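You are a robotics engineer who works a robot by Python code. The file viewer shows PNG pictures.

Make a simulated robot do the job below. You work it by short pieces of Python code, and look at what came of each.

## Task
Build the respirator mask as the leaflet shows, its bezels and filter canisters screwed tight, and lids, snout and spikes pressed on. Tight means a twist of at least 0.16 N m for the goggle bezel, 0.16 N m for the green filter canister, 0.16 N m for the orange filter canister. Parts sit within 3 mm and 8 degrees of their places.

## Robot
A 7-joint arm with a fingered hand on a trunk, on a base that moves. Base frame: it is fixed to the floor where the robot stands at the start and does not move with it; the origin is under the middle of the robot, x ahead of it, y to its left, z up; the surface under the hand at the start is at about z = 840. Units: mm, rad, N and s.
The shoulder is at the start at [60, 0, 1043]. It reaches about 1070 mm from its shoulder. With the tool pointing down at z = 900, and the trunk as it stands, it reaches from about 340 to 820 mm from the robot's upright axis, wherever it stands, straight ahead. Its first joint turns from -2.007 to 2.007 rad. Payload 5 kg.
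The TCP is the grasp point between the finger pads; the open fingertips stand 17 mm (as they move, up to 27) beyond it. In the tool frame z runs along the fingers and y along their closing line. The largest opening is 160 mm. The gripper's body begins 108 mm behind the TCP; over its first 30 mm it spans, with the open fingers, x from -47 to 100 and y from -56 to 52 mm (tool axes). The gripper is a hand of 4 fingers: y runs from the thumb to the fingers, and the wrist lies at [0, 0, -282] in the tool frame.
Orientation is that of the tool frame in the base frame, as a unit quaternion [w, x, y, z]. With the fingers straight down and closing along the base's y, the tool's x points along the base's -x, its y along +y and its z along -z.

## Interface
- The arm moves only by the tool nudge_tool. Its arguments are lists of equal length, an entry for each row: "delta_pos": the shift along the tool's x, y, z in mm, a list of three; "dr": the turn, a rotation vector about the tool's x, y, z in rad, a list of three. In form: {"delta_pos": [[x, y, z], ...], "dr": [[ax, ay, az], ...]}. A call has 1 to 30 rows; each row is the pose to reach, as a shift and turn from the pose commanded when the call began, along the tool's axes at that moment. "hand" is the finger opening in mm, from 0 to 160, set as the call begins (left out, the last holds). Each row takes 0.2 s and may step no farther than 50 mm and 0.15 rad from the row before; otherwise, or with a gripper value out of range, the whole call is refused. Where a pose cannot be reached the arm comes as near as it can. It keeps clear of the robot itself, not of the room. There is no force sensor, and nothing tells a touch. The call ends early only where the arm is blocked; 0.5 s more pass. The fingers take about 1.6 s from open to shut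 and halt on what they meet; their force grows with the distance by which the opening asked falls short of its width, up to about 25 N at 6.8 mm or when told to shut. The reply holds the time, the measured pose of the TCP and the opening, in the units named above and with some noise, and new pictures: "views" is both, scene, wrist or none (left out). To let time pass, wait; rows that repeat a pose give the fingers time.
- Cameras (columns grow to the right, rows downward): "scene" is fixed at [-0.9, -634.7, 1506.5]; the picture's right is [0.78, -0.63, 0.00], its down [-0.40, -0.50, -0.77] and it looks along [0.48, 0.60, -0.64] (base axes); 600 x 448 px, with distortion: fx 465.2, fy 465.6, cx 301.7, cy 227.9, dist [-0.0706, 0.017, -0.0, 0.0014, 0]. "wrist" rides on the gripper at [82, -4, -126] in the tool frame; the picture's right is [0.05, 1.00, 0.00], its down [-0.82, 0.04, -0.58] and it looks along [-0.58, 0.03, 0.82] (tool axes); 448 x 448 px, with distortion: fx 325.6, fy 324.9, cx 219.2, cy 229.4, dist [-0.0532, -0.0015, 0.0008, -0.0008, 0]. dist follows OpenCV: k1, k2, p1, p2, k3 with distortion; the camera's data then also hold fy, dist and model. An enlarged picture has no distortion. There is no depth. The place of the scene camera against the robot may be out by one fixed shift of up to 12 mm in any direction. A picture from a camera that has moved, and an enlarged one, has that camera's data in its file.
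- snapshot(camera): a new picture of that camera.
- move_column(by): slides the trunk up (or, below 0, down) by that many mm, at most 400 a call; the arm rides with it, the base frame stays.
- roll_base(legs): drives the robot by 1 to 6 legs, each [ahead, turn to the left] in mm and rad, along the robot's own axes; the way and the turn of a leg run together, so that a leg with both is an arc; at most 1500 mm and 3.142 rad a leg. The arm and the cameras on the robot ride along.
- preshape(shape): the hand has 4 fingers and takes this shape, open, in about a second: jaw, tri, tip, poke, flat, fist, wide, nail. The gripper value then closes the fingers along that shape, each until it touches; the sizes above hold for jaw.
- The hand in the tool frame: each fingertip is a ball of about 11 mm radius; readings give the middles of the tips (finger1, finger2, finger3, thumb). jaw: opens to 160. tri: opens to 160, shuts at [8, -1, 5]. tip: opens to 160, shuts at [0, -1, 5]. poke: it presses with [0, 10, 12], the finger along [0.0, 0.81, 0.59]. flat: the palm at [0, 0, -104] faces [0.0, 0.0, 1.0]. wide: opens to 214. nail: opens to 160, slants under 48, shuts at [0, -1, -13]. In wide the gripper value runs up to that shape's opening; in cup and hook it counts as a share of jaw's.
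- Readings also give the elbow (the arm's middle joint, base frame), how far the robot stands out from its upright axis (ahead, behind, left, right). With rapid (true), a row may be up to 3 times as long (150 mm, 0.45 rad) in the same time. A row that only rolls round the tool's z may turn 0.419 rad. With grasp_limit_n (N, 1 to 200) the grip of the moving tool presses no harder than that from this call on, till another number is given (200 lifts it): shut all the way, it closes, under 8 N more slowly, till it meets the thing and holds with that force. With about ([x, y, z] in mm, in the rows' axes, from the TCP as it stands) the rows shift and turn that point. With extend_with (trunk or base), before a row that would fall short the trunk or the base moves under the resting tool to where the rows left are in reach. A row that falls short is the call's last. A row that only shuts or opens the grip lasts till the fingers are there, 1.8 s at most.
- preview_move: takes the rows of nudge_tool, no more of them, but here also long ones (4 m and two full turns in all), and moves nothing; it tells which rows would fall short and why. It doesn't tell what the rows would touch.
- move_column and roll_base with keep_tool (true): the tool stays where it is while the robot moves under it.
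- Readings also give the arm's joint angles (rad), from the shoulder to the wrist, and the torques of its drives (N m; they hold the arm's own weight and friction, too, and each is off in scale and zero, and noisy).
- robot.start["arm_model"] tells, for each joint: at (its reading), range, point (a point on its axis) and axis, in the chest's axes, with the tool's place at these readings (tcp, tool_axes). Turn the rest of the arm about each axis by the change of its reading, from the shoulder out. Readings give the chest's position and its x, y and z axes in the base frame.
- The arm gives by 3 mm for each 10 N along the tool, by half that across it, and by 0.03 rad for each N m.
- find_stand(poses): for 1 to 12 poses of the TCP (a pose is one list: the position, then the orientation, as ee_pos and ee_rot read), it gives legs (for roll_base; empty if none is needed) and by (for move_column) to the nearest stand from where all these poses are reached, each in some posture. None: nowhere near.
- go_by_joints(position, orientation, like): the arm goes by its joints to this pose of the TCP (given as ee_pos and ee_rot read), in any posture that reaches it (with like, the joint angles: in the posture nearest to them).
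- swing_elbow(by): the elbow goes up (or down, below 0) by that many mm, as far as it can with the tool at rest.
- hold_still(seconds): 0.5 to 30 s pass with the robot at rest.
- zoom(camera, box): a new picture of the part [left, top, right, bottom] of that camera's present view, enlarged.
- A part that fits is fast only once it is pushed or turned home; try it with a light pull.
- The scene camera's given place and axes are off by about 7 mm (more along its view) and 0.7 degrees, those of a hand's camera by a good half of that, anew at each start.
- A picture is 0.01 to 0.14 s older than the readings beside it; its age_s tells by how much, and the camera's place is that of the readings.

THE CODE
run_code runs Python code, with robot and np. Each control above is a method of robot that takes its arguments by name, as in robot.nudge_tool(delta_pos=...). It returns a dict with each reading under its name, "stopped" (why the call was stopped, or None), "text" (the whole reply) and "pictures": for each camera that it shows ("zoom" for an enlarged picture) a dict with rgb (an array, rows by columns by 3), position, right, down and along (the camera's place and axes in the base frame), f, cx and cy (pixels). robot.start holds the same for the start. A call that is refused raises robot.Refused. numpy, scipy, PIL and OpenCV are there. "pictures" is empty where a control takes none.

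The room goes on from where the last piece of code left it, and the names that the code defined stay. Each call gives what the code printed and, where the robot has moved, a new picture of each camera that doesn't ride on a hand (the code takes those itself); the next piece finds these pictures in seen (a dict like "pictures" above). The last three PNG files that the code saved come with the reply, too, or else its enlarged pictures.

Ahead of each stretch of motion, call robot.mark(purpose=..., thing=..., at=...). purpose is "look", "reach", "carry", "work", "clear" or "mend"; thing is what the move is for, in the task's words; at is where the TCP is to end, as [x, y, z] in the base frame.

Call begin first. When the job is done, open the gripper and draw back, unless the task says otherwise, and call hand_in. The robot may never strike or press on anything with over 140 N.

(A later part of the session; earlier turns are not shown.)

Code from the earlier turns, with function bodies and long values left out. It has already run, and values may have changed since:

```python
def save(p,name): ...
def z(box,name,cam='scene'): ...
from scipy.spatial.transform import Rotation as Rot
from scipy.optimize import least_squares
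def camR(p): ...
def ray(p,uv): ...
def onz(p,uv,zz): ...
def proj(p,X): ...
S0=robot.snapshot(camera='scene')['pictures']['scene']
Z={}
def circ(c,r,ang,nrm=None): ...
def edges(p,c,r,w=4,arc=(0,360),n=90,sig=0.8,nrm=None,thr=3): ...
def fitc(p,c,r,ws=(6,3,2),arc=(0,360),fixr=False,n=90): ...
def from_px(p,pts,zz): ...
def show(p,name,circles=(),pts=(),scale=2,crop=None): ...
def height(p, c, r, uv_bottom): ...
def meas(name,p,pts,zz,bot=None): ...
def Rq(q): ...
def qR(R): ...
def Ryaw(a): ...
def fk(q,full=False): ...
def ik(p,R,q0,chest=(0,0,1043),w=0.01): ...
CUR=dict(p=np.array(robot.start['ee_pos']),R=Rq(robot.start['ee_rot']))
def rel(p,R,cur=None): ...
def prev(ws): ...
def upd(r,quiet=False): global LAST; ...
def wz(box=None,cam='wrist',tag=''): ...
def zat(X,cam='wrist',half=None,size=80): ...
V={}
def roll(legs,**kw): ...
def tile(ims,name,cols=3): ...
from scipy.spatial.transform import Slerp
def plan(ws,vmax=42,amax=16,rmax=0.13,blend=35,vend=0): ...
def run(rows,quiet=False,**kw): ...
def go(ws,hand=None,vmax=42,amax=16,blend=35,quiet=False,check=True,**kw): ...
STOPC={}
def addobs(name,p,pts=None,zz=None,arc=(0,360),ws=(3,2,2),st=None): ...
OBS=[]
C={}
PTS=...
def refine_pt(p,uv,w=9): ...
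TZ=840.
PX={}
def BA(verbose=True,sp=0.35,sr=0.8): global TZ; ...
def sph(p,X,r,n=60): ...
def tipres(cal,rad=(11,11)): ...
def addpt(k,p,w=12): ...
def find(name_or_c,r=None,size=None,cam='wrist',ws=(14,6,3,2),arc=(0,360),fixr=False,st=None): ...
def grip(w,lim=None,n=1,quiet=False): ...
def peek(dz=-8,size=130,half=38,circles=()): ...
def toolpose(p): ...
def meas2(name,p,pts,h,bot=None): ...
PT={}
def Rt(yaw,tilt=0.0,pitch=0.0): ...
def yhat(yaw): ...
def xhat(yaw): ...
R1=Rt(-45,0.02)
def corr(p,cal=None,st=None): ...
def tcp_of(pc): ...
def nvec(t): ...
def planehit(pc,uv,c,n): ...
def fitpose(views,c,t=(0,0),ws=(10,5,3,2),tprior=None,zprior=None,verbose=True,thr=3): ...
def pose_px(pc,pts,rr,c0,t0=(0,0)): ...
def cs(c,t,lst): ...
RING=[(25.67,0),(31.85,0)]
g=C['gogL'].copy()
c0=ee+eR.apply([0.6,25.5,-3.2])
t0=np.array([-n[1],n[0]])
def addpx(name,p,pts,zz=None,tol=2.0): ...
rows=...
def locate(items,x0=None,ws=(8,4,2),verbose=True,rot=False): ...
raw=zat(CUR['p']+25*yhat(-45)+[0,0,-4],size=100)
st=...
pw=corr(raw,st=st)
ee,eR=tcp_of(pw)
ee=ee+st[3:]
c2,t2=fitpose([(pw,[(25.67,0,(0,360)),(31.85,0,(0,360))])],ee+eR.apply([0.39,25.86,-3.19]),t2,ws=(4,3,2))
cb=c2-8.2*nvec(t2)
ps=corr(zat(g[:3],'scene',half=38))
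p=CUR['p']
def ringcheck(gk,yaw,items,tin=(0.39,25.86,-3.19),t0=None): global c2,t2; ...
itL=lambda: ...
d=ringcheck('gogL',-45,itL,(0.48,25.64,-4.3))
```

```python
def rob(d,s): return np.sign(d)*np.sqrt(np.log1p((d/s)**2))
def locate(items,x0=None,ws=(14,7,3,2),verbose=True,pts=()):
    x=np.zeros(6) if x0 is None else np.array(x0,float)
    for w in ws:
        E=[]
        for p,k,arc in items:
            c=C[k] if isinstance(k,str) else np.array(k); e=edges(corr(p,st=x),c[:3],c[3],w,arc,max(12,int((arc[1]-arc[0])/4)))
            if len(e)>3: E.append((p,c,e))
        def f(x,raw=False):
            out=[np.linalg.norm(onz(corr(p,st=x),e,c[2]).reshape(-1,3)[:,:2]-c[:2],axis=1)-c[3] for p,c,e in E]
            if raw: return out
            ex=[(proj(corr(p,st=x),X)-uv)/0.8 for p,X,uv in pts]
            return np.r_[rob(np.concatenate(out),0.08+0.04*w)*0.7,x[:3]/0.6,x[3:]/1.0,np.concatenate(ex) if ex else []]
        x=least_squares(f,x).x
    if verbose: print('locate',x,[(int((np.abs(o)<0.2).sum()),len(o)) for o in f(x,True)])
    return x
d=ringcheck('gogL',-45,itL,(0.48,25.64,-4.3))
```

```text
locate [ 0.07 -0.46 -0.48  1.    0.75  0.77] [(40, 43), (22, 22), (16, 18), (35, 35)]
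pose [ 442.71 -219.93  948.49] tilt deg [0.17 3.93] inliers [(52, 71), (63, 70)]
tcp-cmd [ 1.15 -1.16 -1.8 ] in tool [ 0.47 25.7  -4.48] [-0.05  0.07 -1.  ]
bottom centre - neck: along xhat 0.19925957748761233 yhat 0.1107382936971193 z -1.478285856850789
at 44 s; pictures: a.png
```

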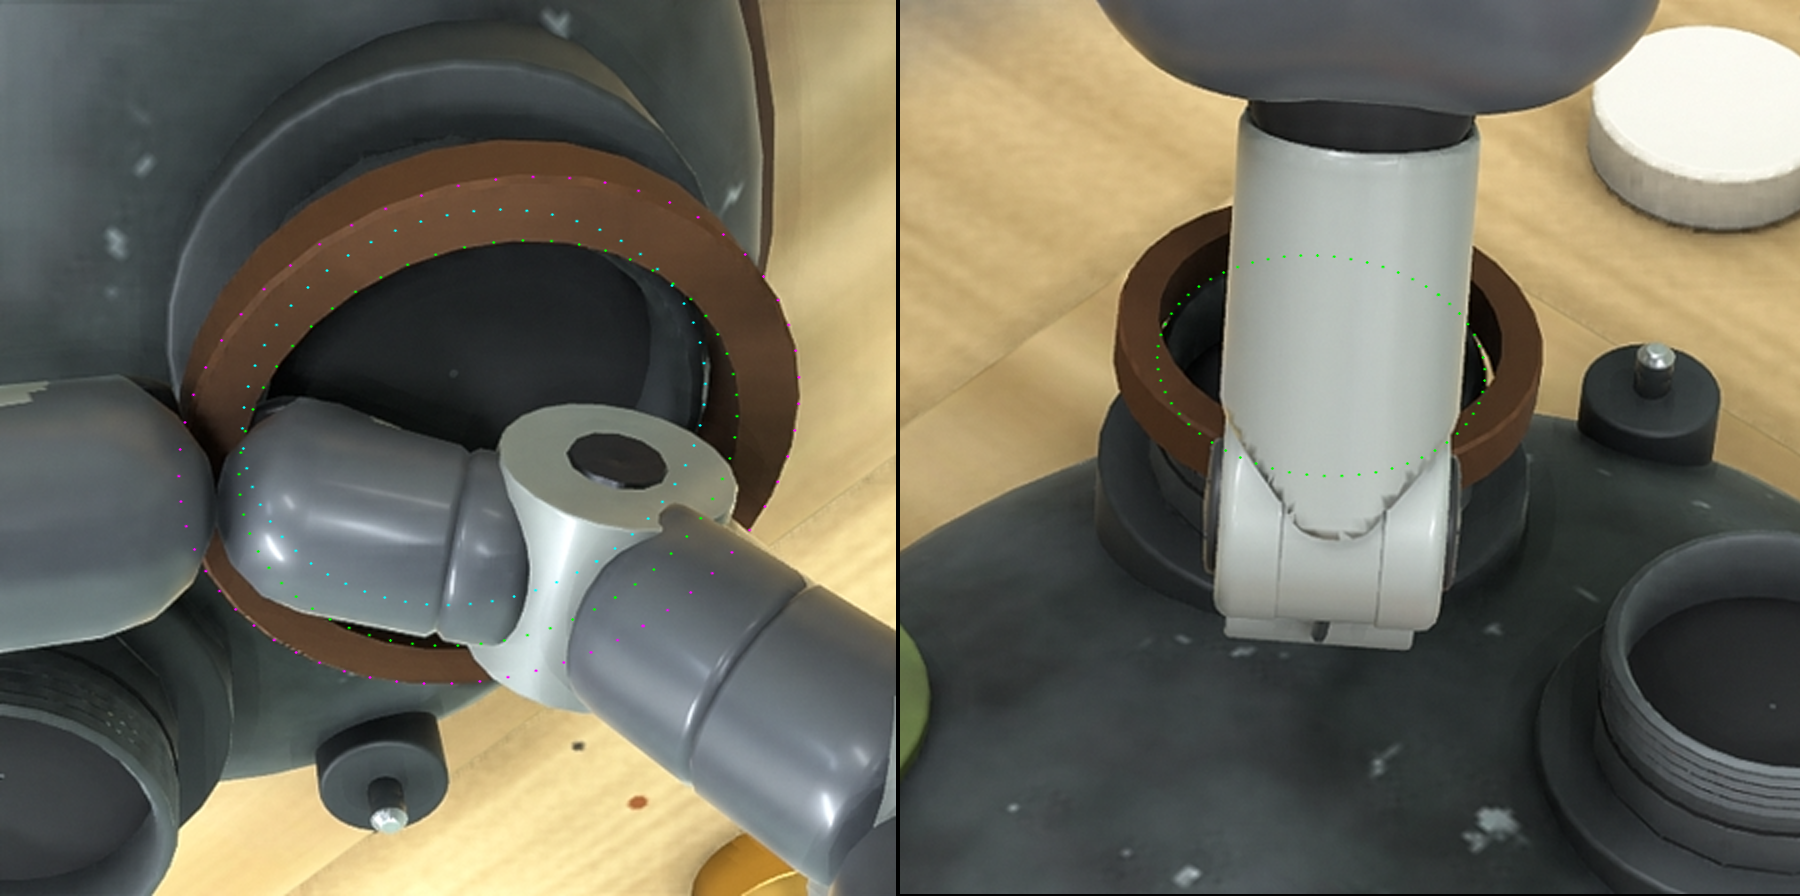

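```python
p=CUR['p']
r=run([(p+[-0.6,0,-0.3],R1)])
robot.mark(purpose='clear',thing='first gasket ring',at=[424,-238,975])
r=grip(14,n=2)
a,b=peek(-8,size=120)
```

```text
t 44.0 stop None pos [424.9, -239.1, 944.1] err [ 1.68 -1.86 -0.9 ] rot(mrad) [0.18 1.7  1.37] grip 0.0
   tips [[30.3, 110.1, -2.9], [-0.3, 8.9, -11.5], [-29.6, 109.5, -3.9], [0.3, -13.8, -14.1]] 
   q [0.347, 0.435, -0.129, 1.634, -0.267, 1.26, -1.639] tau [-0.25, -22.7, -1.21, -11.42, 0.44, 0.08, -0.18]
t 45.6 stop None pos [425.2, -239.0, 944.2] err [ 1.98 -1.76 -0.8 ] rot(mrad) [ 0.19  1.72 -0.48] grip 13.3
   tips [[30.0, 125.4, -15.6], [-0.3, 17.4, -12.0], [-30.1, 125.6, -15.0], [-0.1, -19.8, -14.0]] 
   q [0.347, 0.435, -0.129, 1.634, -0.267, 1.26, -1.639] tau [-0.61, -21.64, -1.32, -11.92, 0.18, 0.2, -0.22]
at 46 s; pictures: scene, a.png
```

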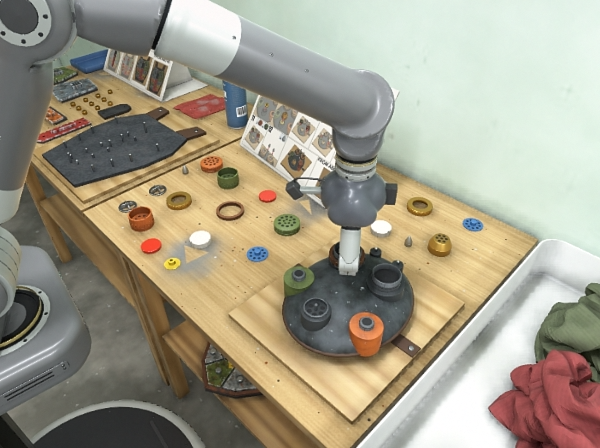

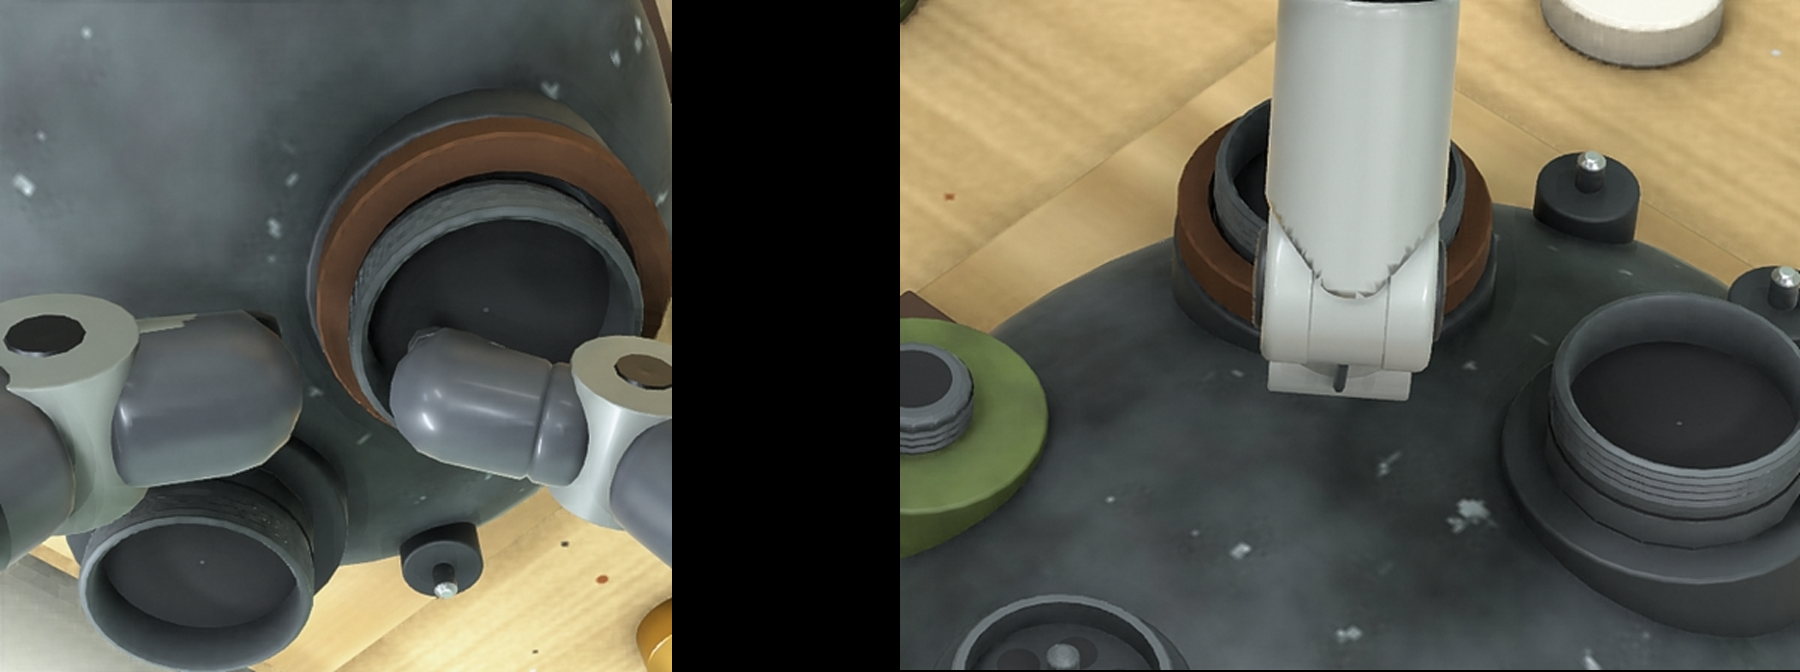

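```python
def intool(pc,uv,xt):
    ee,eR=tcp_of(pc); d=eR.inv().apply(ray(pc,uv))[0]; o=eR.inv().apply(pc['position']-ee)
    return o+d*(xt-o[0])/d[0]
pc=corr(V[8]['full'])
for xt in (13,15,17):
    print(xt,'thumb cap',intool(pc,(98,205),xt),'front',intool(pc,(134,205),xt),'low',intool(pc,(98,189),xt),'| prox cap',intool(pc,(0,258),xt+3),'| finger cap',intool(pc,(346,221),xt-2))
PT['blueA']=C['blueA'].copy(); PT['blueB']=C['blueB'].copy(); PT['bezB']=C['bezB_i'].copy()
PT['snout']=np.r_[PX['snoutT'],25]
pc=corr(Z['c']); s=onz(pc,(64,163),TZ); PT['spikeA']=np.r_[s,8]
pc=corr(Z['d']); s=onz(pc,(276,323),TZ); PT['spikeB']=np.r_[s,8]
RAD=dict(pad=(22.4,12),len=(21.2,7.3),val=(16.7,10),ret=(21.5,9),bez=(29.5,13.5),can=(26.5,32),lid=(29,16),rin=(32,9),blu=(22.4,11),sno=(25,31),spi=(8,26))
LEFT=set(PT)
def clear(k,tcp,yaw,shape='nail',opening=20):
    """smallest gap of spare fingertips and thumb knuckle to the other loose parts"""
    X,Y=xhat(yaw),yhat(yaw); out=[]
    pts=[('spare',tcp+Y*y+X*x,11) for y in (108,126) for x in (-30,30)]
    if shape=='nail': pts+=[('knuckle',tcp-Y*(opening/2+y)+X*x,13) for y in (25,42) for x in (-5,5)]
    for nm,q,rr in pts:
        for j in LEFT-{k}:
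            out.append((np.linalg.norm(q[:2]-PT[j][:2])-rr-RAD[j[:3]][0],nm,j))
    return min(out)
for yaw in range(-150,100,10):
    print(yaw,clear('ringB',PT['ringB'][:3]-27.3*yhat(yaw),yaw))
print(PT['spikeA'],PT['spikeB'])
pc=corr(dict(S0,cam='scene')); print('leaflet',onz(pc,(239,145),TZ),onz(pc,(338,218),TZ),onz(pc,(397,187),TZ))
```

```text
13 thumb cap [ 13.   -46.88 -21.09] front [ 13.   -34.09 -19.98] low [ 13.   -50.56  -9.25] | prox cap [ 16.   -62.86 -55.41] | finger cap [ 11.    44.49 -20.85]
15 thumb cap [ 15.   -45.57 -24.31] front [ 15.   -33.19 -23.23] low [ 15.   -49.13 -12.84] | prox cap [ 18.   -60.94 -57.63] | finger cap [ 13.    42.92 -23.97]
17 thumb cap [ 17.   -44.26 -27.52] front [ 17.   -32.29 -26.48] low [ 17.   -47.7  -16.44] | prox cap [ 20.   -59.03 -59.85] | finger cap [ 15.    41.36 -27.09]
-150 (np.float64(9.235969533492046), 'knuckle', 'bezA')
-140 (np.float64(1.5194925080480175), 'spare', 'lidG')
-130 (np.float64(-3.959568658602919), 'spare', 'lensB')
-120 (np.float64(-16.694944029682063), 'spare', 'lensB')
-110 (np.float64(-28.380982940236564), 'spare', 'lensB')
-100 (np.float64(-11.77520721336673), 'spare', 'lensB')
-90 (np.float64(-10.036580442686908), 'spare', 'lensB')
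-80 (np.float64(-27.04966998368021), 'spare', 'lensB')
-70 (np.float64(-18.420270357886714), 'spare', 'lensB')
-60 (np.float64(-8.528566349395675), 'spare', 'canG')
-50 (np.float64(-21.886948497775265), 'spare', 'canG')
-40 (np.float64(-17.896726663039978), 'spare', 'canG')
-30 (np.float64(-2.050921664995812), 'spare', 'canG')
-20 (np.float64(-17.89003622791695), 'spare', 'canG')
-10 (np.float64(-21.890719095431372), 'spare', 'canG')
0 (np.float64(-8.537097218741827), 'spare', 'canG')
10 (np.float64(-8.008061624493081), 'spare', 'bezA')
20 (np.float64(-12.279425857892779), 'spare', 'bezA')
30 (np.float64(-3.6398061626565195), 'spare', 'bezA')
40 (np.float64(-3.484151319396787), 'spare', 'bezA')
50 (np.float64(-12.246588890620263), 'spare', 'bezA')
60 (np.float64(-8.129034331073264), 'spare', 'bezA')
70 (np.float64(-6.358508847370082), 'knuckle', 'lensB')
80 (np.float64(-13.1768531233839), 'knuckle', 'lensB')
90 (np.float64(-15.180999339801598), 'spare', 'padA')
[397.96 336.31 840.22   8.  ] [ 632.74 -213.16  840.22    8.  ]
leaflet [582.69 365.84 840.22] [577.11 -53.34 840.22] [772.91 -54.34 840.22]
at 46 s; pictures: none, as the robot has not moved
```

```python
yaw=-150; R1=Rt(yaw,0.03); cr=PT['ringB'][:3].copy()
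tp=cr-27.0*yhat(yaw); tp[2]=858
robot.mark(purpose='reach',thing='second gasket ring',at=[float(tp[0]),float(tp[1]),843])
p=CUR['p']
r=go([([p[0],p[1],990],Rt(-50,0.02)),([tp[0],tp[1]-20,925],Rt(-142,0.03)),(tp,R1)],hand=20,blend=45,grasp_limit_n=200)
c1,_,pc=find(cr,25.67,size=90,ws=(16,8,4,2),fixr=True)
ee,eR=tcp_of(pc); print(ee-CUR['p'], eR.inv().apply(c1-ee))
V[10]=dict(full=wz(),ring=pc['raw'])
show(corr(V[10]['full']),'b.png',[(c1,25.67)]+[(PT[k][:3],PT[k][3]) for k in ['padA','blueA','valve']])
ps=corr(zat(C['gogL'][:3],'scene',half=38)); show(ps,'a.png',scale=1.5)
```

```text
t 49.5 stop None pos [384.1, 139.2, 858.5] err [-1.04 -2.22  0.5 ] rot(mrad) [ 0.11 -4.35  0.37] grip 18.2
   tips [[30.1, 124.1, -14.4], [0.2, 21.2, -12.0], [-29.2, 123.9, -15.1], [-0.2, -22.0, -14.6]] 
   q [-0.45, 0.386, -0.173, 1.965, -0.195, 0.916, 1.065] tau [0.0, -19.49, -1.09, -9.7, 0.08, -0.04, -0.28]
found [397.59 120.02 849.23] D 51.34 n 69 res 0.04
[-0.99 -2.52  0.13] [ 2.18 22.75  9.66]
at 49 s; pictures: scene, b.png, a.png
```

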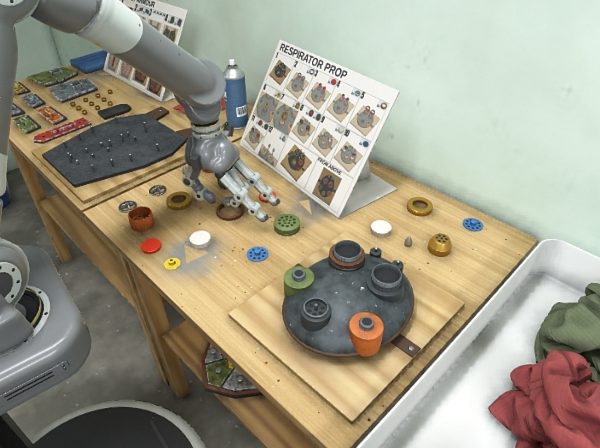

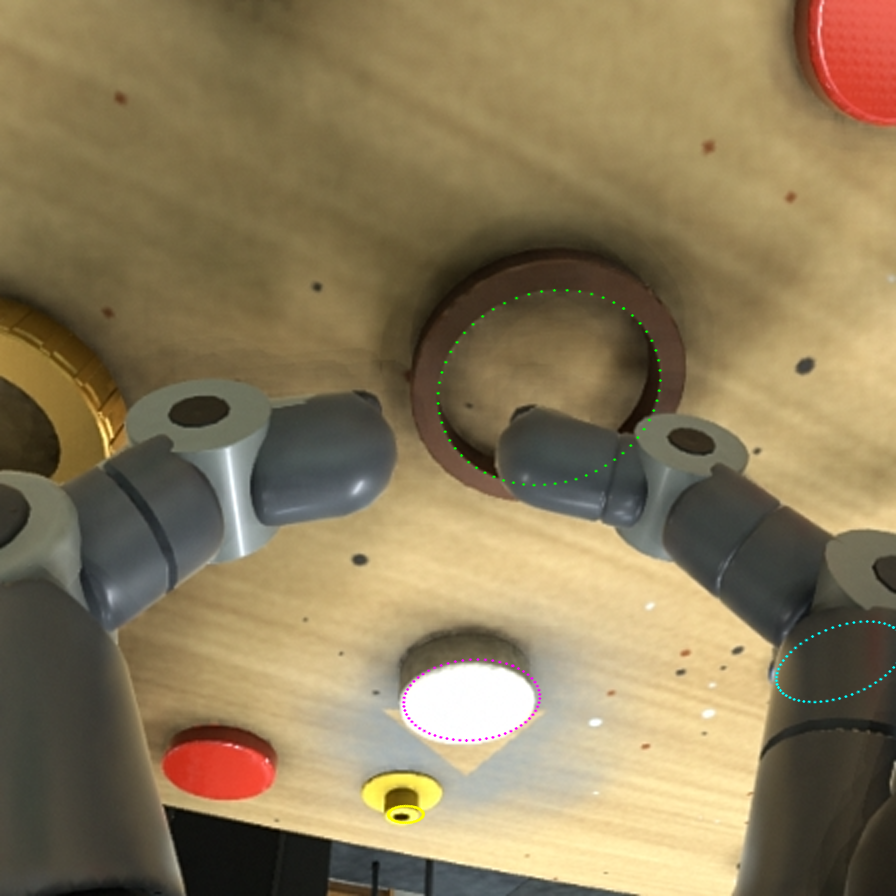

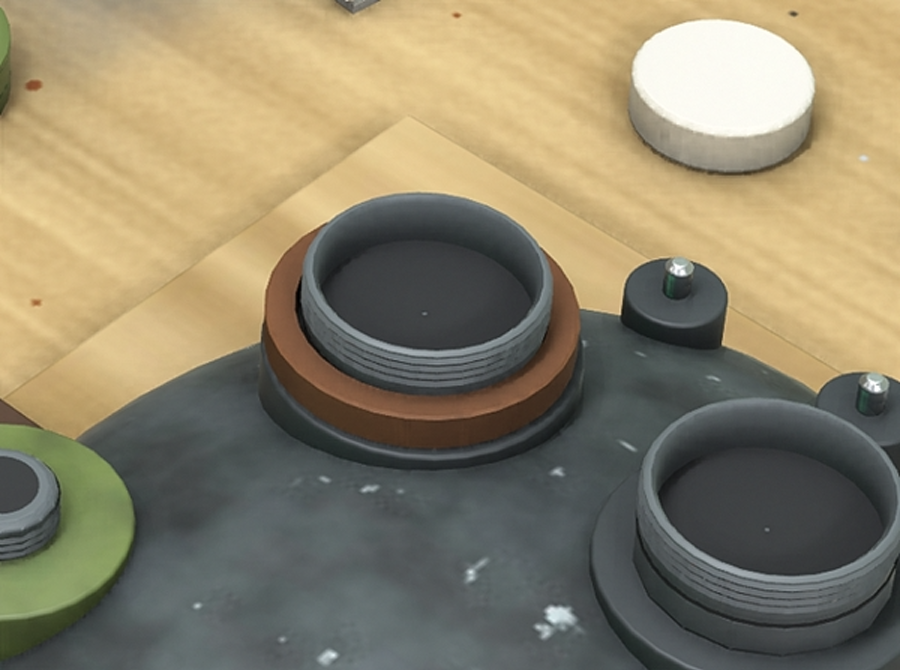

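```python
C['ringB_i']=PT['ringB'].copy(); addobs('ringB_i',Z['c']); addobs('ringB_i',V[10]['ring'],ws=(14,6,3,2))
V[10]['valve']=zat(PT['valve'][:3],half=38); V[10]['padA']=zat(PT['padA'][:3],size=60)
pcv=corr(V[10]['valve']); 
tile([show(pcv,None,[(PT['valve'][:3],3.2)],scale=1.5),show(corr(V[10]['padA']),None,[(PT['padA'][:3],22.4)],scale=1.5)],'a.png',2)
addobs('valve_h',V[3]['valve'],[(223,262),(272,198),(302,230),(252,285)],TZ+10)
addobs('valve_h',Z['b'],[(210,269),(220,274),(230,267),(220,261)])
addobs('valve_h',V[10]['valve'],ws=(12,5,3,2))
BA(False,sp=0.7); print(STOPC)
for k in C: print(k,C[k][:3],'D %.2f'%(2*C[k][3]))
```

```text
ringB_i scene None [399.   118.3  849.23] D 51.34 n 90 res 0.04
ringB_i wrist 30 [397.59 120.01 849.23] D 51.38 n 68 res 0.04
valve_h wrist 3 [215.17  47.5  850.22] D 7.16 n 90 res 0.01
valve_h scene None [215.9   48.72 850.22] D 7.05 n 90 res 0.02
valve_h wrist 30 [214.29  46.28 850.22] D 9.73 n 56 res 0.14
wrist [ 0.12 -2.4  -4.18 -2.76  2.22  6.75] [1.3  1.98 1.85 0.53 0.59 0.71] 
scene [-1.97 -0.7   2.65  5.19 12.42  0.87] 
table 840.25 +- 0.21 cost 109.96427873273687
{0: array([-0.09, -0.08,  0.23,  0.15,  0.2 , -0.27]), 1: array([ 0.42,  1.01, -0.3 , -0.89,  0.05,  0.06]), 2: array([-0.23, -1.18,  1.55,  0.08, -0.41, -0.4 ]), 3: array([0.02, 0.21, 0.11, 0.47, 0.3 , 0.08]), 4: array([ 0.  ,  0.05, -0.01, -0.98,  0.19, -0.38]), 25: array([-0.01,  0.13,  0.23,  0.57, -0.97, -0.2 ]), 30: array([-0.07,  0.13, -3.04,  0.86,  0.27,  0.73])}
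blueA [365.6  -38.5  843.09] D 44.61
grn [ 348.36 -198.44  913.69] D 53.36
grn_h [ 348.16 -198.21  923.47] D 15.89
bezB_i [ 746.14 -146.41  853.73] D 35.83
blueB [ 793.18 -261.42  843.49] D 44.71
gogL [ 441.32 -220.02  941.67] D 49.23
gogR [ 450.69 -305.56  941.75] D 49.09
ringA_i [280.92 -22.81 849.1 ] D 51.34
sno_i [ 320.64 -276.74  926.19] D 35.83
org_h [ 364.72 -347.36  923.43] D 15.97
ringB_i [398.34 119.77 848.17] D 51.94
valve_h [214.83  47.37 850.92] D 7.38
at 49 s; pictures: a.png
```

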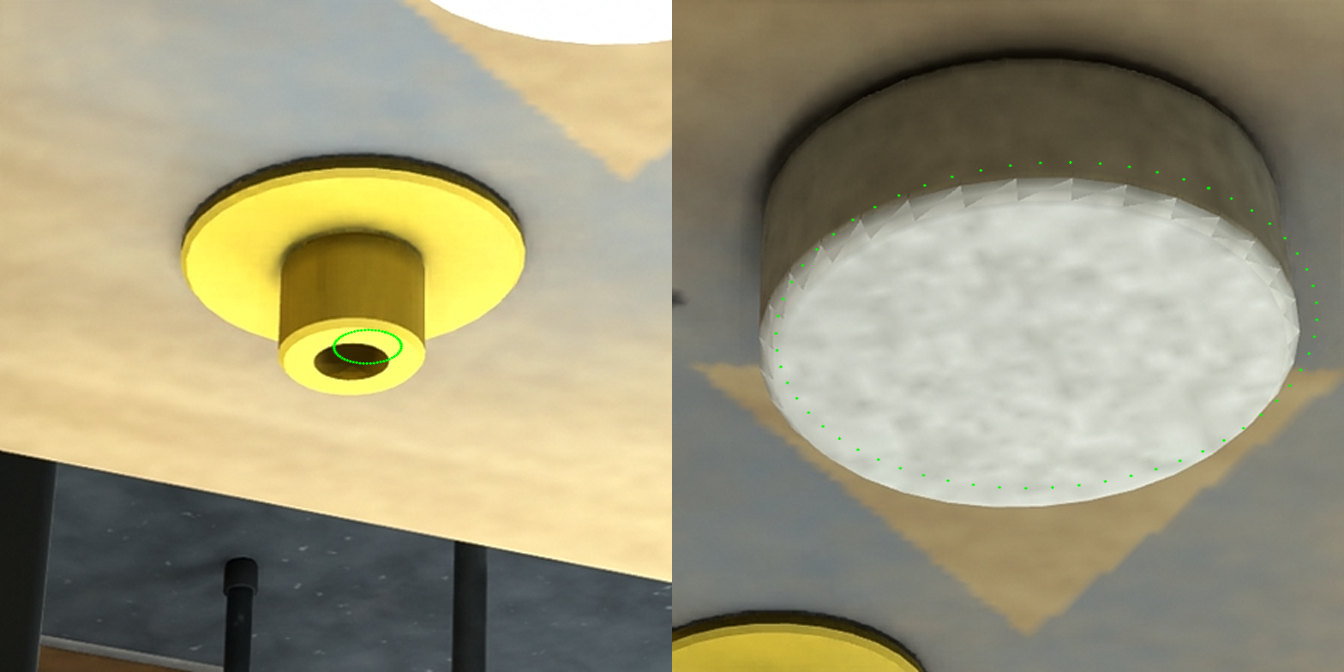

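```python
OBS.pop()
addobs('valve_h',V[10]['valve'],np.array([(314,361),(352,343),(390,361),(352,379)])/1.5)
BA(False,sp=0.7); print(STOPC)
for k in C: print(k,C[k][:3],'D %.2f'%(2*C[k][3]))
```

```text
valve_h wrist 30 [213.65  48.62 850.92] D 7.09 n 90 res 0.01
wrist [ 0.43 -1.66 -4.79 -2.39  2.53  6.94] [1.25 1.9  1.82 0.5  0.51 0.63] 
scene [-2.29 -0.91  2.59  5.18 11.64  1.11] 
table 840.22 +- 0.20 cost 35.551170219288345
{0: array([-0.02, -0.13,  0.02,  0.28,  0.28, -0.17]), 1: array([ 0.45,  0.87, -0.86, -0.84,  0.14,  0.18]), 2: array([-0.21, -1.19,  1.04,  0.01, -0.32, -0.19]), 3: array([-0.08,  0.19, -0.01,  0.26,  0.44,  0.26]), 4: array([-0.  ,  0.03, -0.04, -1.16,  0.33, -0.26]), 25: array([-0.01,  0.11,  0.03,  0.3 , -0.48, -0.07]), 30: array([-0.03,  0.05,  0.  ,  0.41, -0.42,  0.02])}
blueA [365.84 -37.81 843.09] D 44.63
grn [ 348.61 -197.85  913.85] D 53.36
grn_h [ 348.41 -197.63  923.63] D 15.89
bezB_i [ 746.54 -145.65  853.68] D 35.84
blueB [ 793.65 -260.66  843.4 ] D 44.72
gogL [ 441.65 -219.4   941.77] D 49.23
gogR [ 451.04 -304.93  941.83] D 49.09
ringA_i [281.08 -22.17 849.16] D 51.37
sno_i [ 320.93 -276.16  926.35] D 35.84
org_h [ 365.07 -346.77  923.53] D 15.97
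ringB_i [398.38 119.32 848.98] D 51.49
valve_h [214.82  47.88 851.29] D 7.11
at 49 s; pictures: none, as the robot has not moved
```

```python
c1,_,pc=find(C['ringB_i'],25.67,size=90,ws=(16,8,4,2),fixr=True)
ee,eR=tcp_of(pc); print(ee-CUR['p'], eR.inv().apply(c1-ee))
d=(c1-26.2*yhat(yaw))-ee; d[2]=0
tp=CUR['p']+d; tp[2]=842.8; print(d)
r=go([(tp,R1)],vmax=7,amax=4)
r=grip(0,5,n=5)
robot.mark(purpose='carry',thing='second gasket ring',at=[430,-300,944])
p=CUR['p'].copy()
r=run([(p+[0,0,h],R1) for h in (4,10,18)])
a,b=peek(-5,size=130)
```

```text
found [398.07 119.88 848.98] D 51.34 n 69 res 0.07
[-0.99 -2.52  0.13] [ 2.52 23.1   9.92]
[0.81 3.68 0.  ]
t 50.6 stop None pos [386.9, 142.6, 842.6] err [ 0.94 -2.5  -0.2 ] rot(mrad) [ 0.11 -4.35  0.37] grip 18.2
   tips [[30.1, 124.1, -14.4], [0.2, 21.2, -12.0], [-29.2, 123.9, -15.1], [-0.2, -22.0, -14.6]] 
   q [-0.45, 0.419, -0.166, 1.965, -0.176, 0.874, 1.077] tau [-0.79, -20.59, -1.73, -9.29, -0.1, 0.03, -0.17]
t 52.8 stop None pos [386.7, 142.6, 843.0] err [ 0.74 -2.5   0.2 ] rot(mrad) [-5.69 -5.87  2.28] grip 0.0
   tips [[30.1, 111.8, -4.1], [-0.2, 8.8, -10.9], [-30.0, 108.5, -2.1], [-0.1, -12.5, -13.7]] 
   q [-0.456, 0.417, -0.169, 1.965, -0.182, 0.876, 1.082] tau [0.23, -18.89, -1.09, -9.08, 0.38, 0.25, -0.21]
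t 53.9 stop None pos [385.4, 143.7, 859.3] err [-0.56 -1.4  -1.5 ] rot(mrad) [-0.44 -2.4   2.79] grip 0.0
   tips [[29.7, 113.2, -5.6], [-0.2, 8.8, -10.9], [-30.0, 108.5, -2.1], [0.5, -13.1, -13.1]] 
   q [-0.454, 0.393, -0.169, 1.953, -0.194, 0.927, 1.065] tau [-0.3, -19.43, -1.44, -9.96, 0.05, 0.16, -0.29]
at 54 s; pictures: scene, a.png
```

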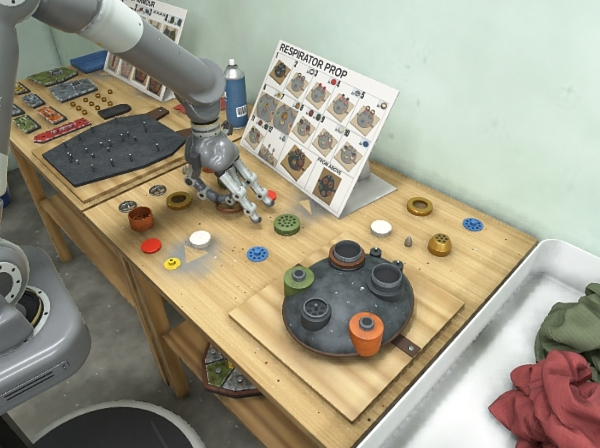

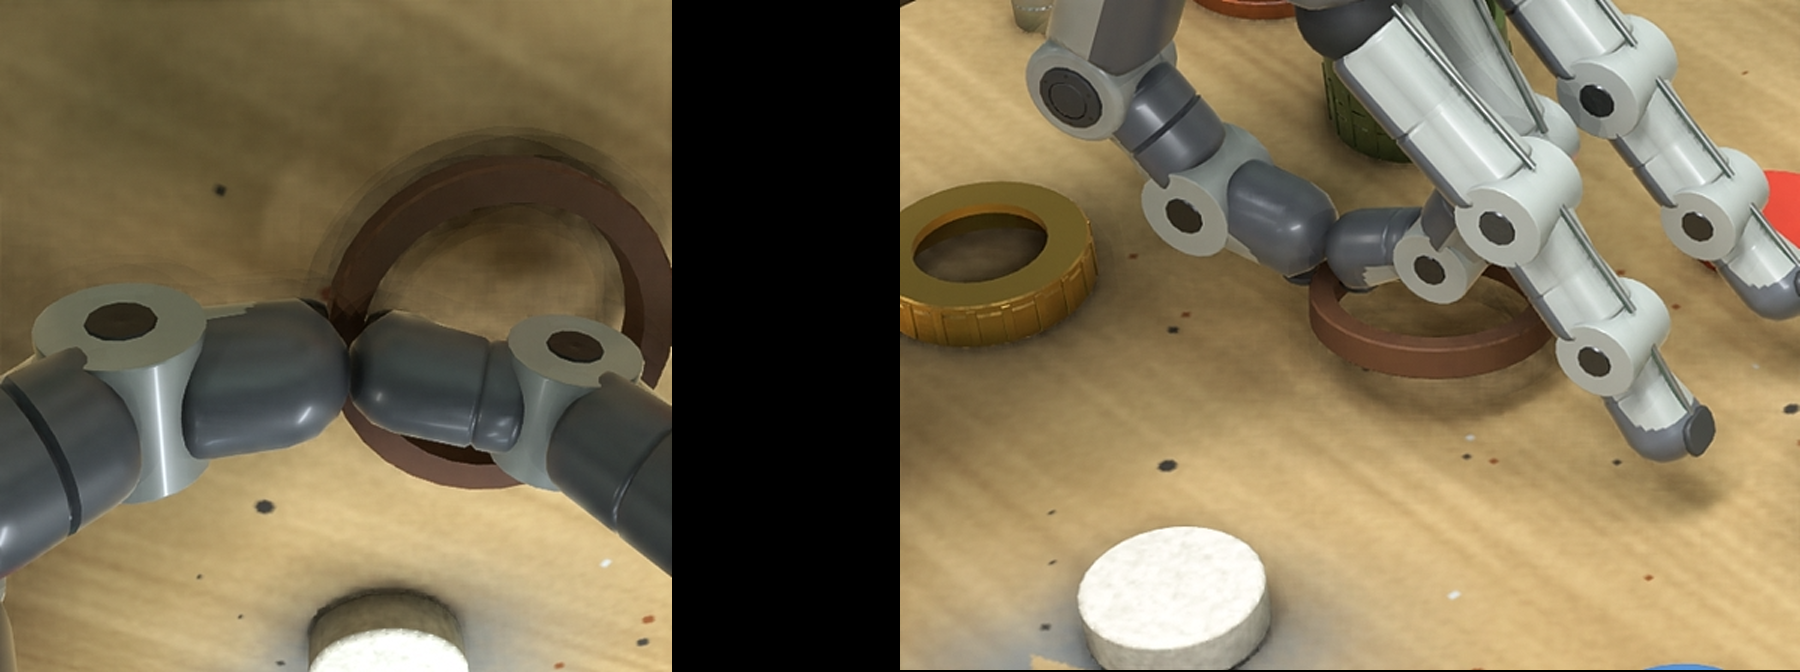

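```python
yaw=-135; R1=Rt(yaw,0.03); g=C['gogR'].copy()
tp=g[:3]-25.8*yhat(yaw); tp[2]=954.5
p=CUR['p']
r=go([([p[0]+5,p[1]-40,960],Rt(-148,0.03)),([tp[0],tp[1]+90,985],R1),([tp[0],tp[1],978],R1),(tp,R1)],vmax=42,amax=14,blend=45)
V[11]=dict(full=wz())
show(corr(V[11]['full']),'b.png',[(C[k][:3],C[k][3]) for k in ['gogL','gogR','org_h','sno_i','grn_h']])
```

```text
t 57.4 stop None pos [432.2, -288.8, 954.6] err [-0.6  -2.11  0.1 ] rot(mrad) [-3.76 -2.11  0.48] grip 0.0
   tips [[31.0, 108.7, -2.8], [-0.1, 8.9, -12.4], [-30.8, 108.9, -2.7], [0.5, -13.1, -13.1]] 
   q [0.257, 0.499, -0.339, 1.534, -0.195, 1.304, -0.204] tau [-1.18, -23.56, -3.66, -11.5, 0.21, 0.08, -0.14]
at 57 s; pictures: scene, b.png
```

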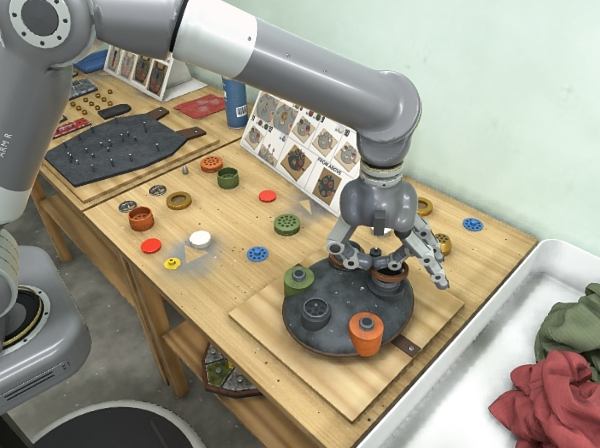

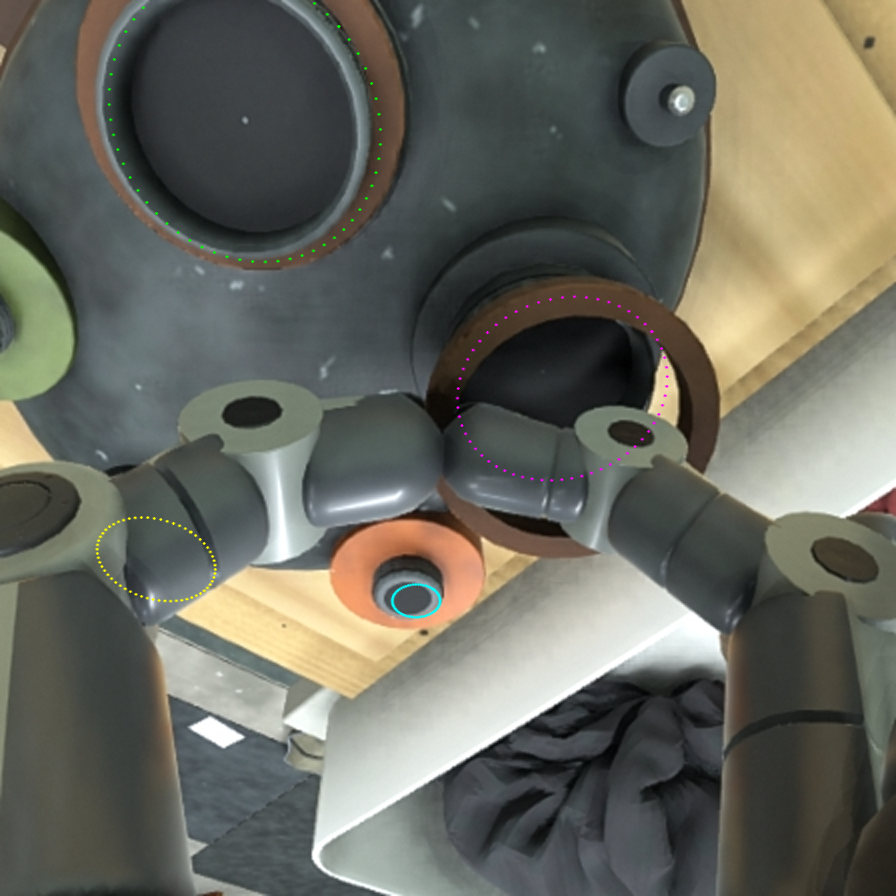

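```python
V[11]['gogL']=wz([45,0,195,150]); V[11]['org']=zat(C['org_h'][:3],half=38); V[11]['pin']=wz([298,10,374,86]); V[11]['main']=zat(CUR['p']+25*yhat(yaw)+[0,0,-4],size=100)
tile([V[11][k]['rgb'] for k in ['gogL','org','pin']],'b.png')
show(corr(V[11]['main']),'a.png',scale=2)
```

```text
at 57 s; pictures: b.png, a.png
```

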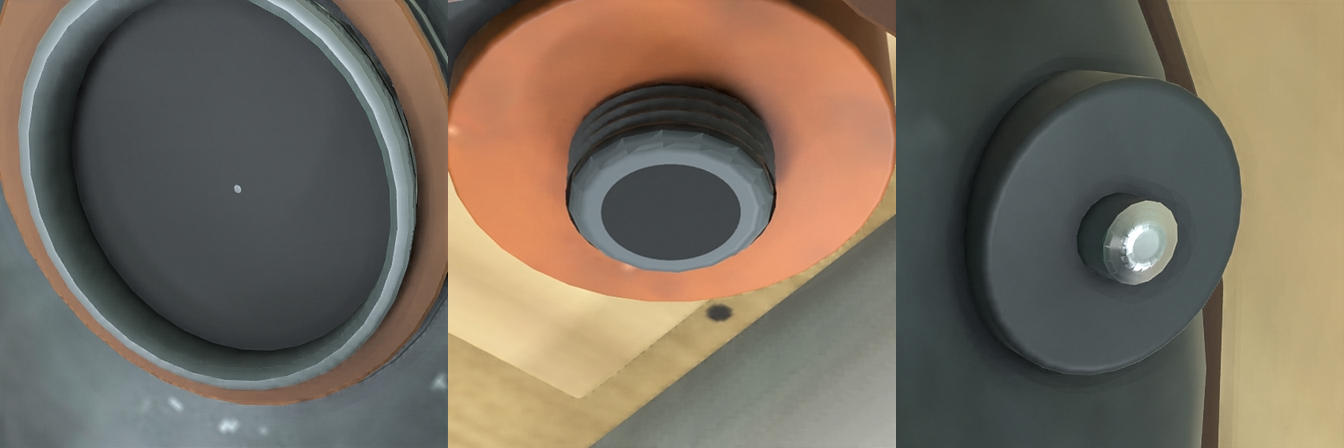

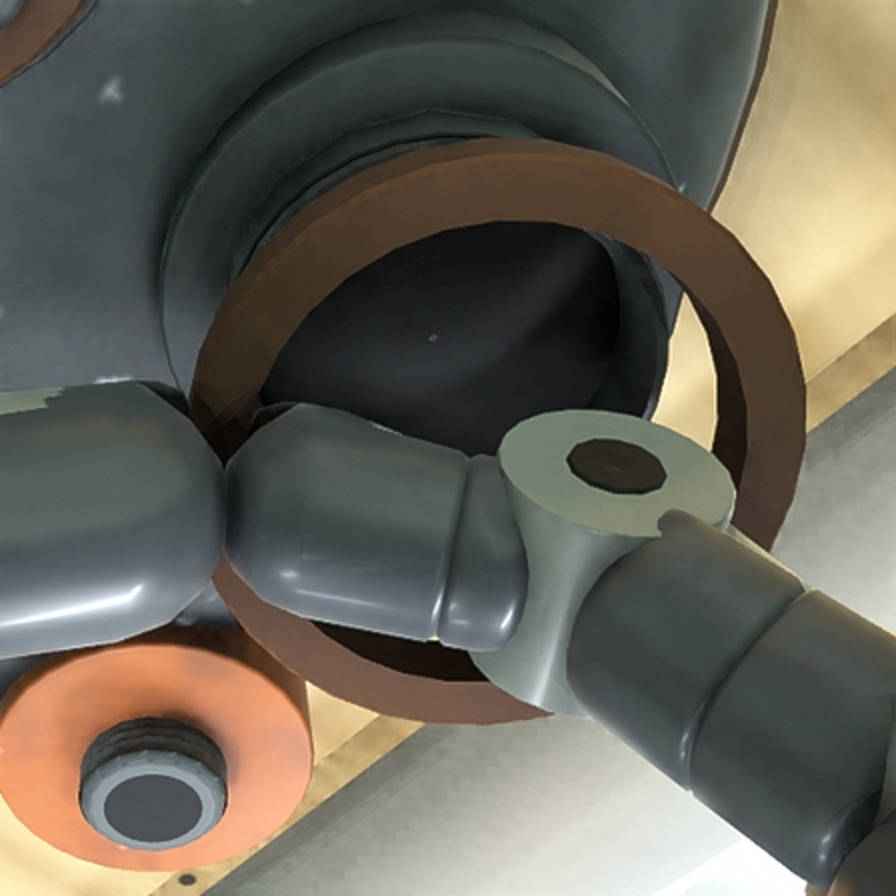

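```python
addpx('gogL',V[11]['gogL'],[(60,5),(28,70),(20,130),(35,210),(80,295),(160,362),(250,390),(330,370),(390,290)])
addobs('org_h',V[11]['org'],[(153,212),(222,164),(293,212),(222,261)])
PTS['cL'][1].append((V[11]['gogL'],refine_pt(V[11]['gogL'],(237,188),7)))
PTS['cR'][1].append((V[11]['main'],refine_pt(V[11]['main'],(216,169),5)))
PTS['pinR'][1].append((V[11]['pin'],np.array([249.5,243.5])))
BA(False,sp=0.7); print(STOPC)
for k in C: print(k,C[k][:3],'D %.2f'%(2*C[k][3]))
st=STOPC[V[11]['main']['stop']]
pw=corr(V[11]['main'],st=st); ee,eR=tcp_of(pw); ee=ee+st[3:]
I=np.array([(275,355),(345,275),(450,228),(540,222),(620,243),(700,300),(745,390),(742,470),(470,681),(390,668),(320,630)])/2
O=np.array([(300,250),(400,185),(510,165),(680,188),(760,265),(803,380),(795,500),(480,722),(350,703),(250,637)])/2
c0,t0=pose_px(pw,[I,O],[25.67,31.85],ee+eR.apply([0.4,25.8,-5])); print(c0,np.degrees(t0))
c2,t2=fitpose([(pw,[(25.67,0,(0,360)),(31.85,0,(0,360))])],c0,t0,ws=(3,2,2))
print('tcp-cmd',ee-CUR['p'],'in tool',eR.inv().apply(c2-ee),eR.inv().apply(nvec(t2)))
cb=c2-8.2*nvec(t2); d=cb-C['gogR'][:3]
print('bottom centre - neck: along xhat',d@xhat(yaw),'yhat',d@yhat(yaw),'z',d[2])
ps=corr(zat(C['gogR'][:3],'scene',half=38))
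tile([show(pw,None,cs(c2,t2,RING)+[(C['gogR'][:3],C['gogR'][3])],scale=2),show(ps,None,cs(c2,t2,RING)+[(C['gogR'][:3],C['gogR'][3])],scale=2,crop=(75,0,525,447))],'a.png',2)
```

```text
gogL wrist 34 [ 440.26 -217.51  941.77] D 49.30 n 50 res 0.05
org_h wrist 34 [ 363.7  -344.42  923.53] D 15.92 n 90 res 0.01
wrist [-0.12 -1.73 -4.21 -2.02  2.2   7.15] [0.93 1.65 1.65 0.46 0.44 0.57] 
scene [-2.17  0.12  2.9   3.85 11.66  2.47] 
table 840.22 +- 0.20 cost 40.66454987904025
{0: array([-0.03, -0.04, -0.08, -0.  ,  0.25, -0.28]), 1: array([ 0.43,  0.82, -1.12, -1.03,  0.25, -0.03]), 2: array([-0.23, -1.05,  0.92,  0.13, -0.23, -0.29]), 3: array([-0.1 ,  0.21,  0.02,  0.56,  0.49,  0.28]), 4: array([-0.  ,  0.04, -0.04, -0.84,  0.38, -0.2 ]), 25: array([ 0.03,  0.01, -0.19, -0.14, -0.25, -0.07]), 30: array([-0.03,  0.07, -0.07,  0.16, -0.13,  0.11]), 34: array([-0.04,  0.08,  0.54,  0.8 , -1.2 ,  0.24])}
blueA [365.83 -37.41 843.08] D 44.58
grn [ 348.44 -197.22  913.77] D 53.27
grn_h [ 348.24 -197.    923.54] D 15.86
bezB_i [ 746.12 -145.37  853.68] D 35.81
blueB [ 793.12 -260.32  843.39] D 44.69
gogL [ 441.33 -218.88  941.71] D 49.17
gogR [ 450.65 -304.25  941.74] D 49.02
ringA_i [281.17 -21.76 849.15] D 51.29
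sno_i [ 320.73 -275.39  926.23] D 35.80
org_h [ 364.75 -345.92  923.43] D 15.93
ringB_i [398.46 119.43 848.99] D 51.42
valve_h [215.05  48.15 851.34] D 7.09
[ 451.64 -305.73  958.89] [-6.22  4.78]
pose [ 451.59 -305.83  958.13] tilt deg [-7.77  5.59] inliers [(54, 70), (64, 69)]
tcp-cmd [-1.26 -1.78 -2.12] in tool [ 1.93 26.63 -4.89] [ 0.16  0.   -0.99]
bottom centre - neck: along xhat 1.8049316667140434 yhat 2.0068898705155473 z 8.300786609921147
at 57 s; pictures: a.png
```

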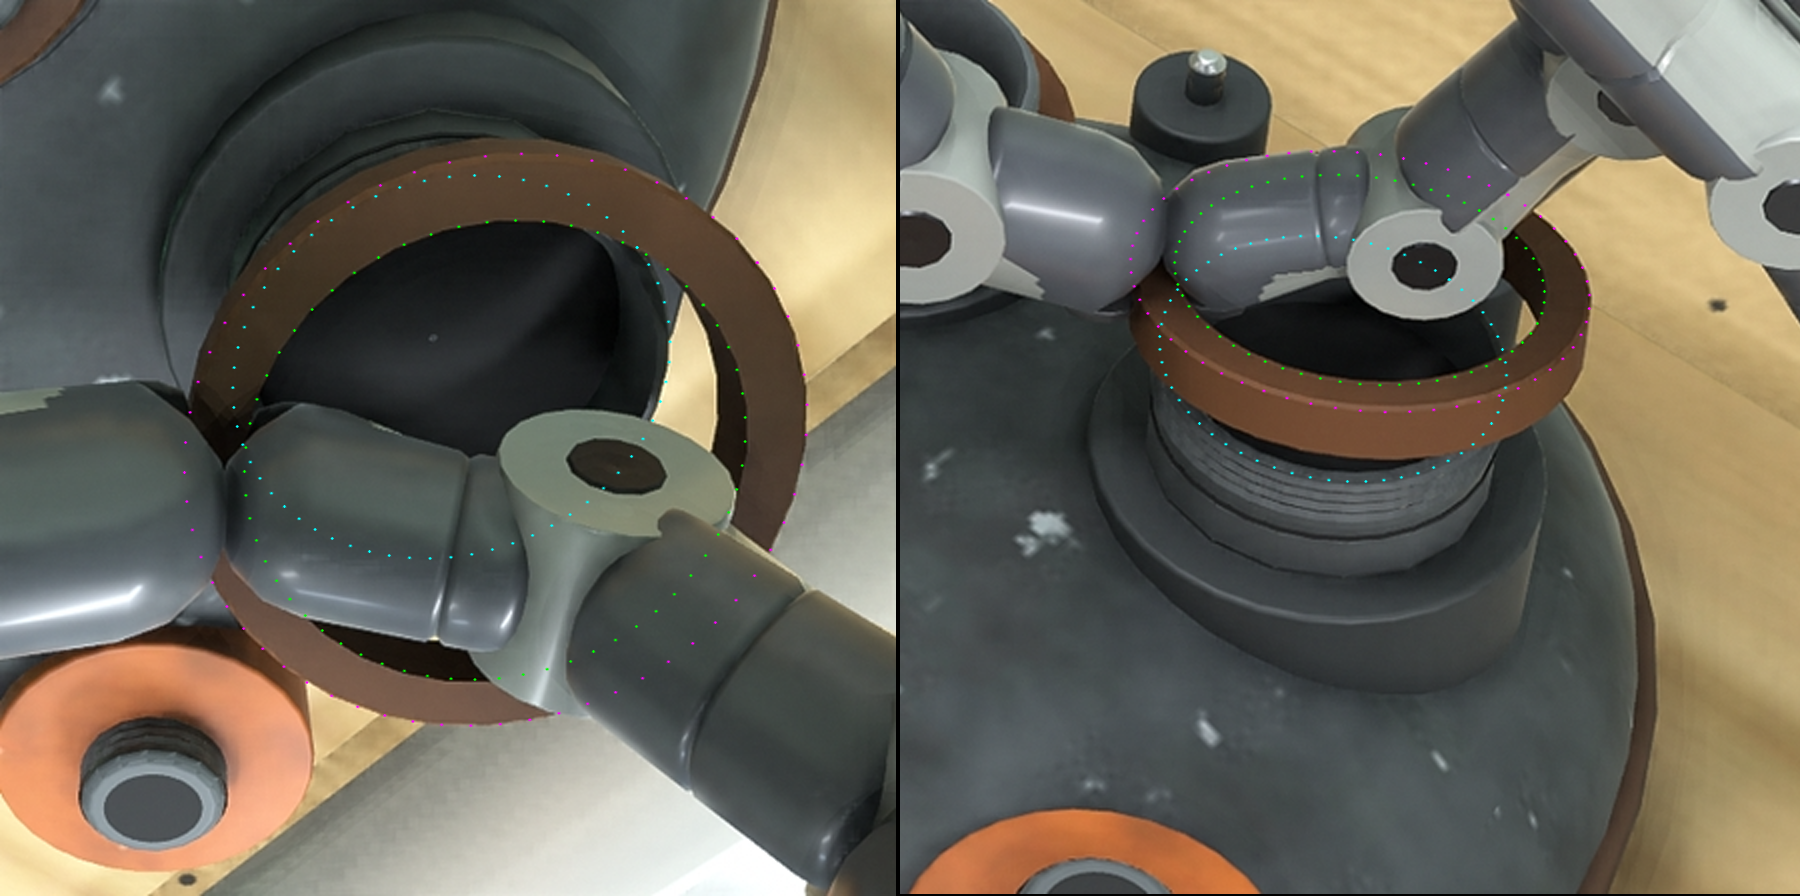

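```python
def align(n,N):
    n=n/np.linalg.norm(n); N=np.array(N,float); N/=np.linalg.norm(N); ax=np.cross(n,N); s=np.linalg.norm(ax)
    return Rot.identity() if s<1e-9 else Rot.from_rotvec(ax/s*np.arctan2(s,n@N))
def cmd_for(cnow,nnow,X,N,eetrue):
    """commanded pose that brings the part point cnow (axis nnow) to X (axis N)"""
    D=align(nnow,N); newtrue=np.array(X)-D.apply(cnow-eetrue)
    return CUR['p']+(newtrue-eetrue), D*CUR['R']
N=np.array([0,0,1.])+0.05*yhat(yaw); G=C['gogR'][:3]
w=[cmd_for(cb,nvec(t2),G+[0,0,h]+o*yhat(yaw),N,ee) for h,o in ((5.5,0.6),(3,0.4),(0.5,0.3),(-2,0.0))]
half=((CUR['p']+w[0][0])/2+[0,0,0.5],Slerp([0,1],Rot.concatenate([CUR['R'],w[0][1]]))(0.5))
r=run([half]+w)
def locR():
    return [(zat(C['gogL'][:3],half=80),'gogL',(150,330)),(zat(C['org_h'][:3],half=38),'org_h',(0,360))]
tin=eR.inv().apply(c2-ee); n=CUR['R'].apply(eR.inv().apply(nvec(t2)))
d=ringcheck('gogR',yaw,locR,tin,np.array([-n[1],n[0]]))
```

```text
t 58.8 stop None pos [432.6, -287.5, 946.0] err [ 0.   -3.1  -0.11] rot(mrad) [ 0.86 -1.8   1.54] grip 0.0
   tips [[30.1, 110.0, -3.7], [-0.1, 8.9, -12.4], [-30.8, 108.9, -2.7], [0.5, -13.1, -13.1]] 
   q [0.384, 0.527, -0.279, 1.515, -0.047, 1.368, -0.363] tau [-0.76, -23.23, -2.77, -11.69, 0.5, 0.13, -0.24]
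locate [-0.24  0.04  0.1  -0.31 -0.33  1.28] [(28, 43), (90, 90)]
pose [ 452.14 -303.21  948.89] tilt deg [-1.06  4.17] inliers [(60, 75), (67, 74)]
tcp-cmd [-0.23 -0.84 -0.99] in tool [ 2.2  26.48 -4.69] [ 0.23 -0.01 -0.97]
bottom centre - neck: along xhat -1.252209133975326 yhat 0.005119460970648126 z -1.0252182047502174
at 59 s; pictures: scene, a.png
```

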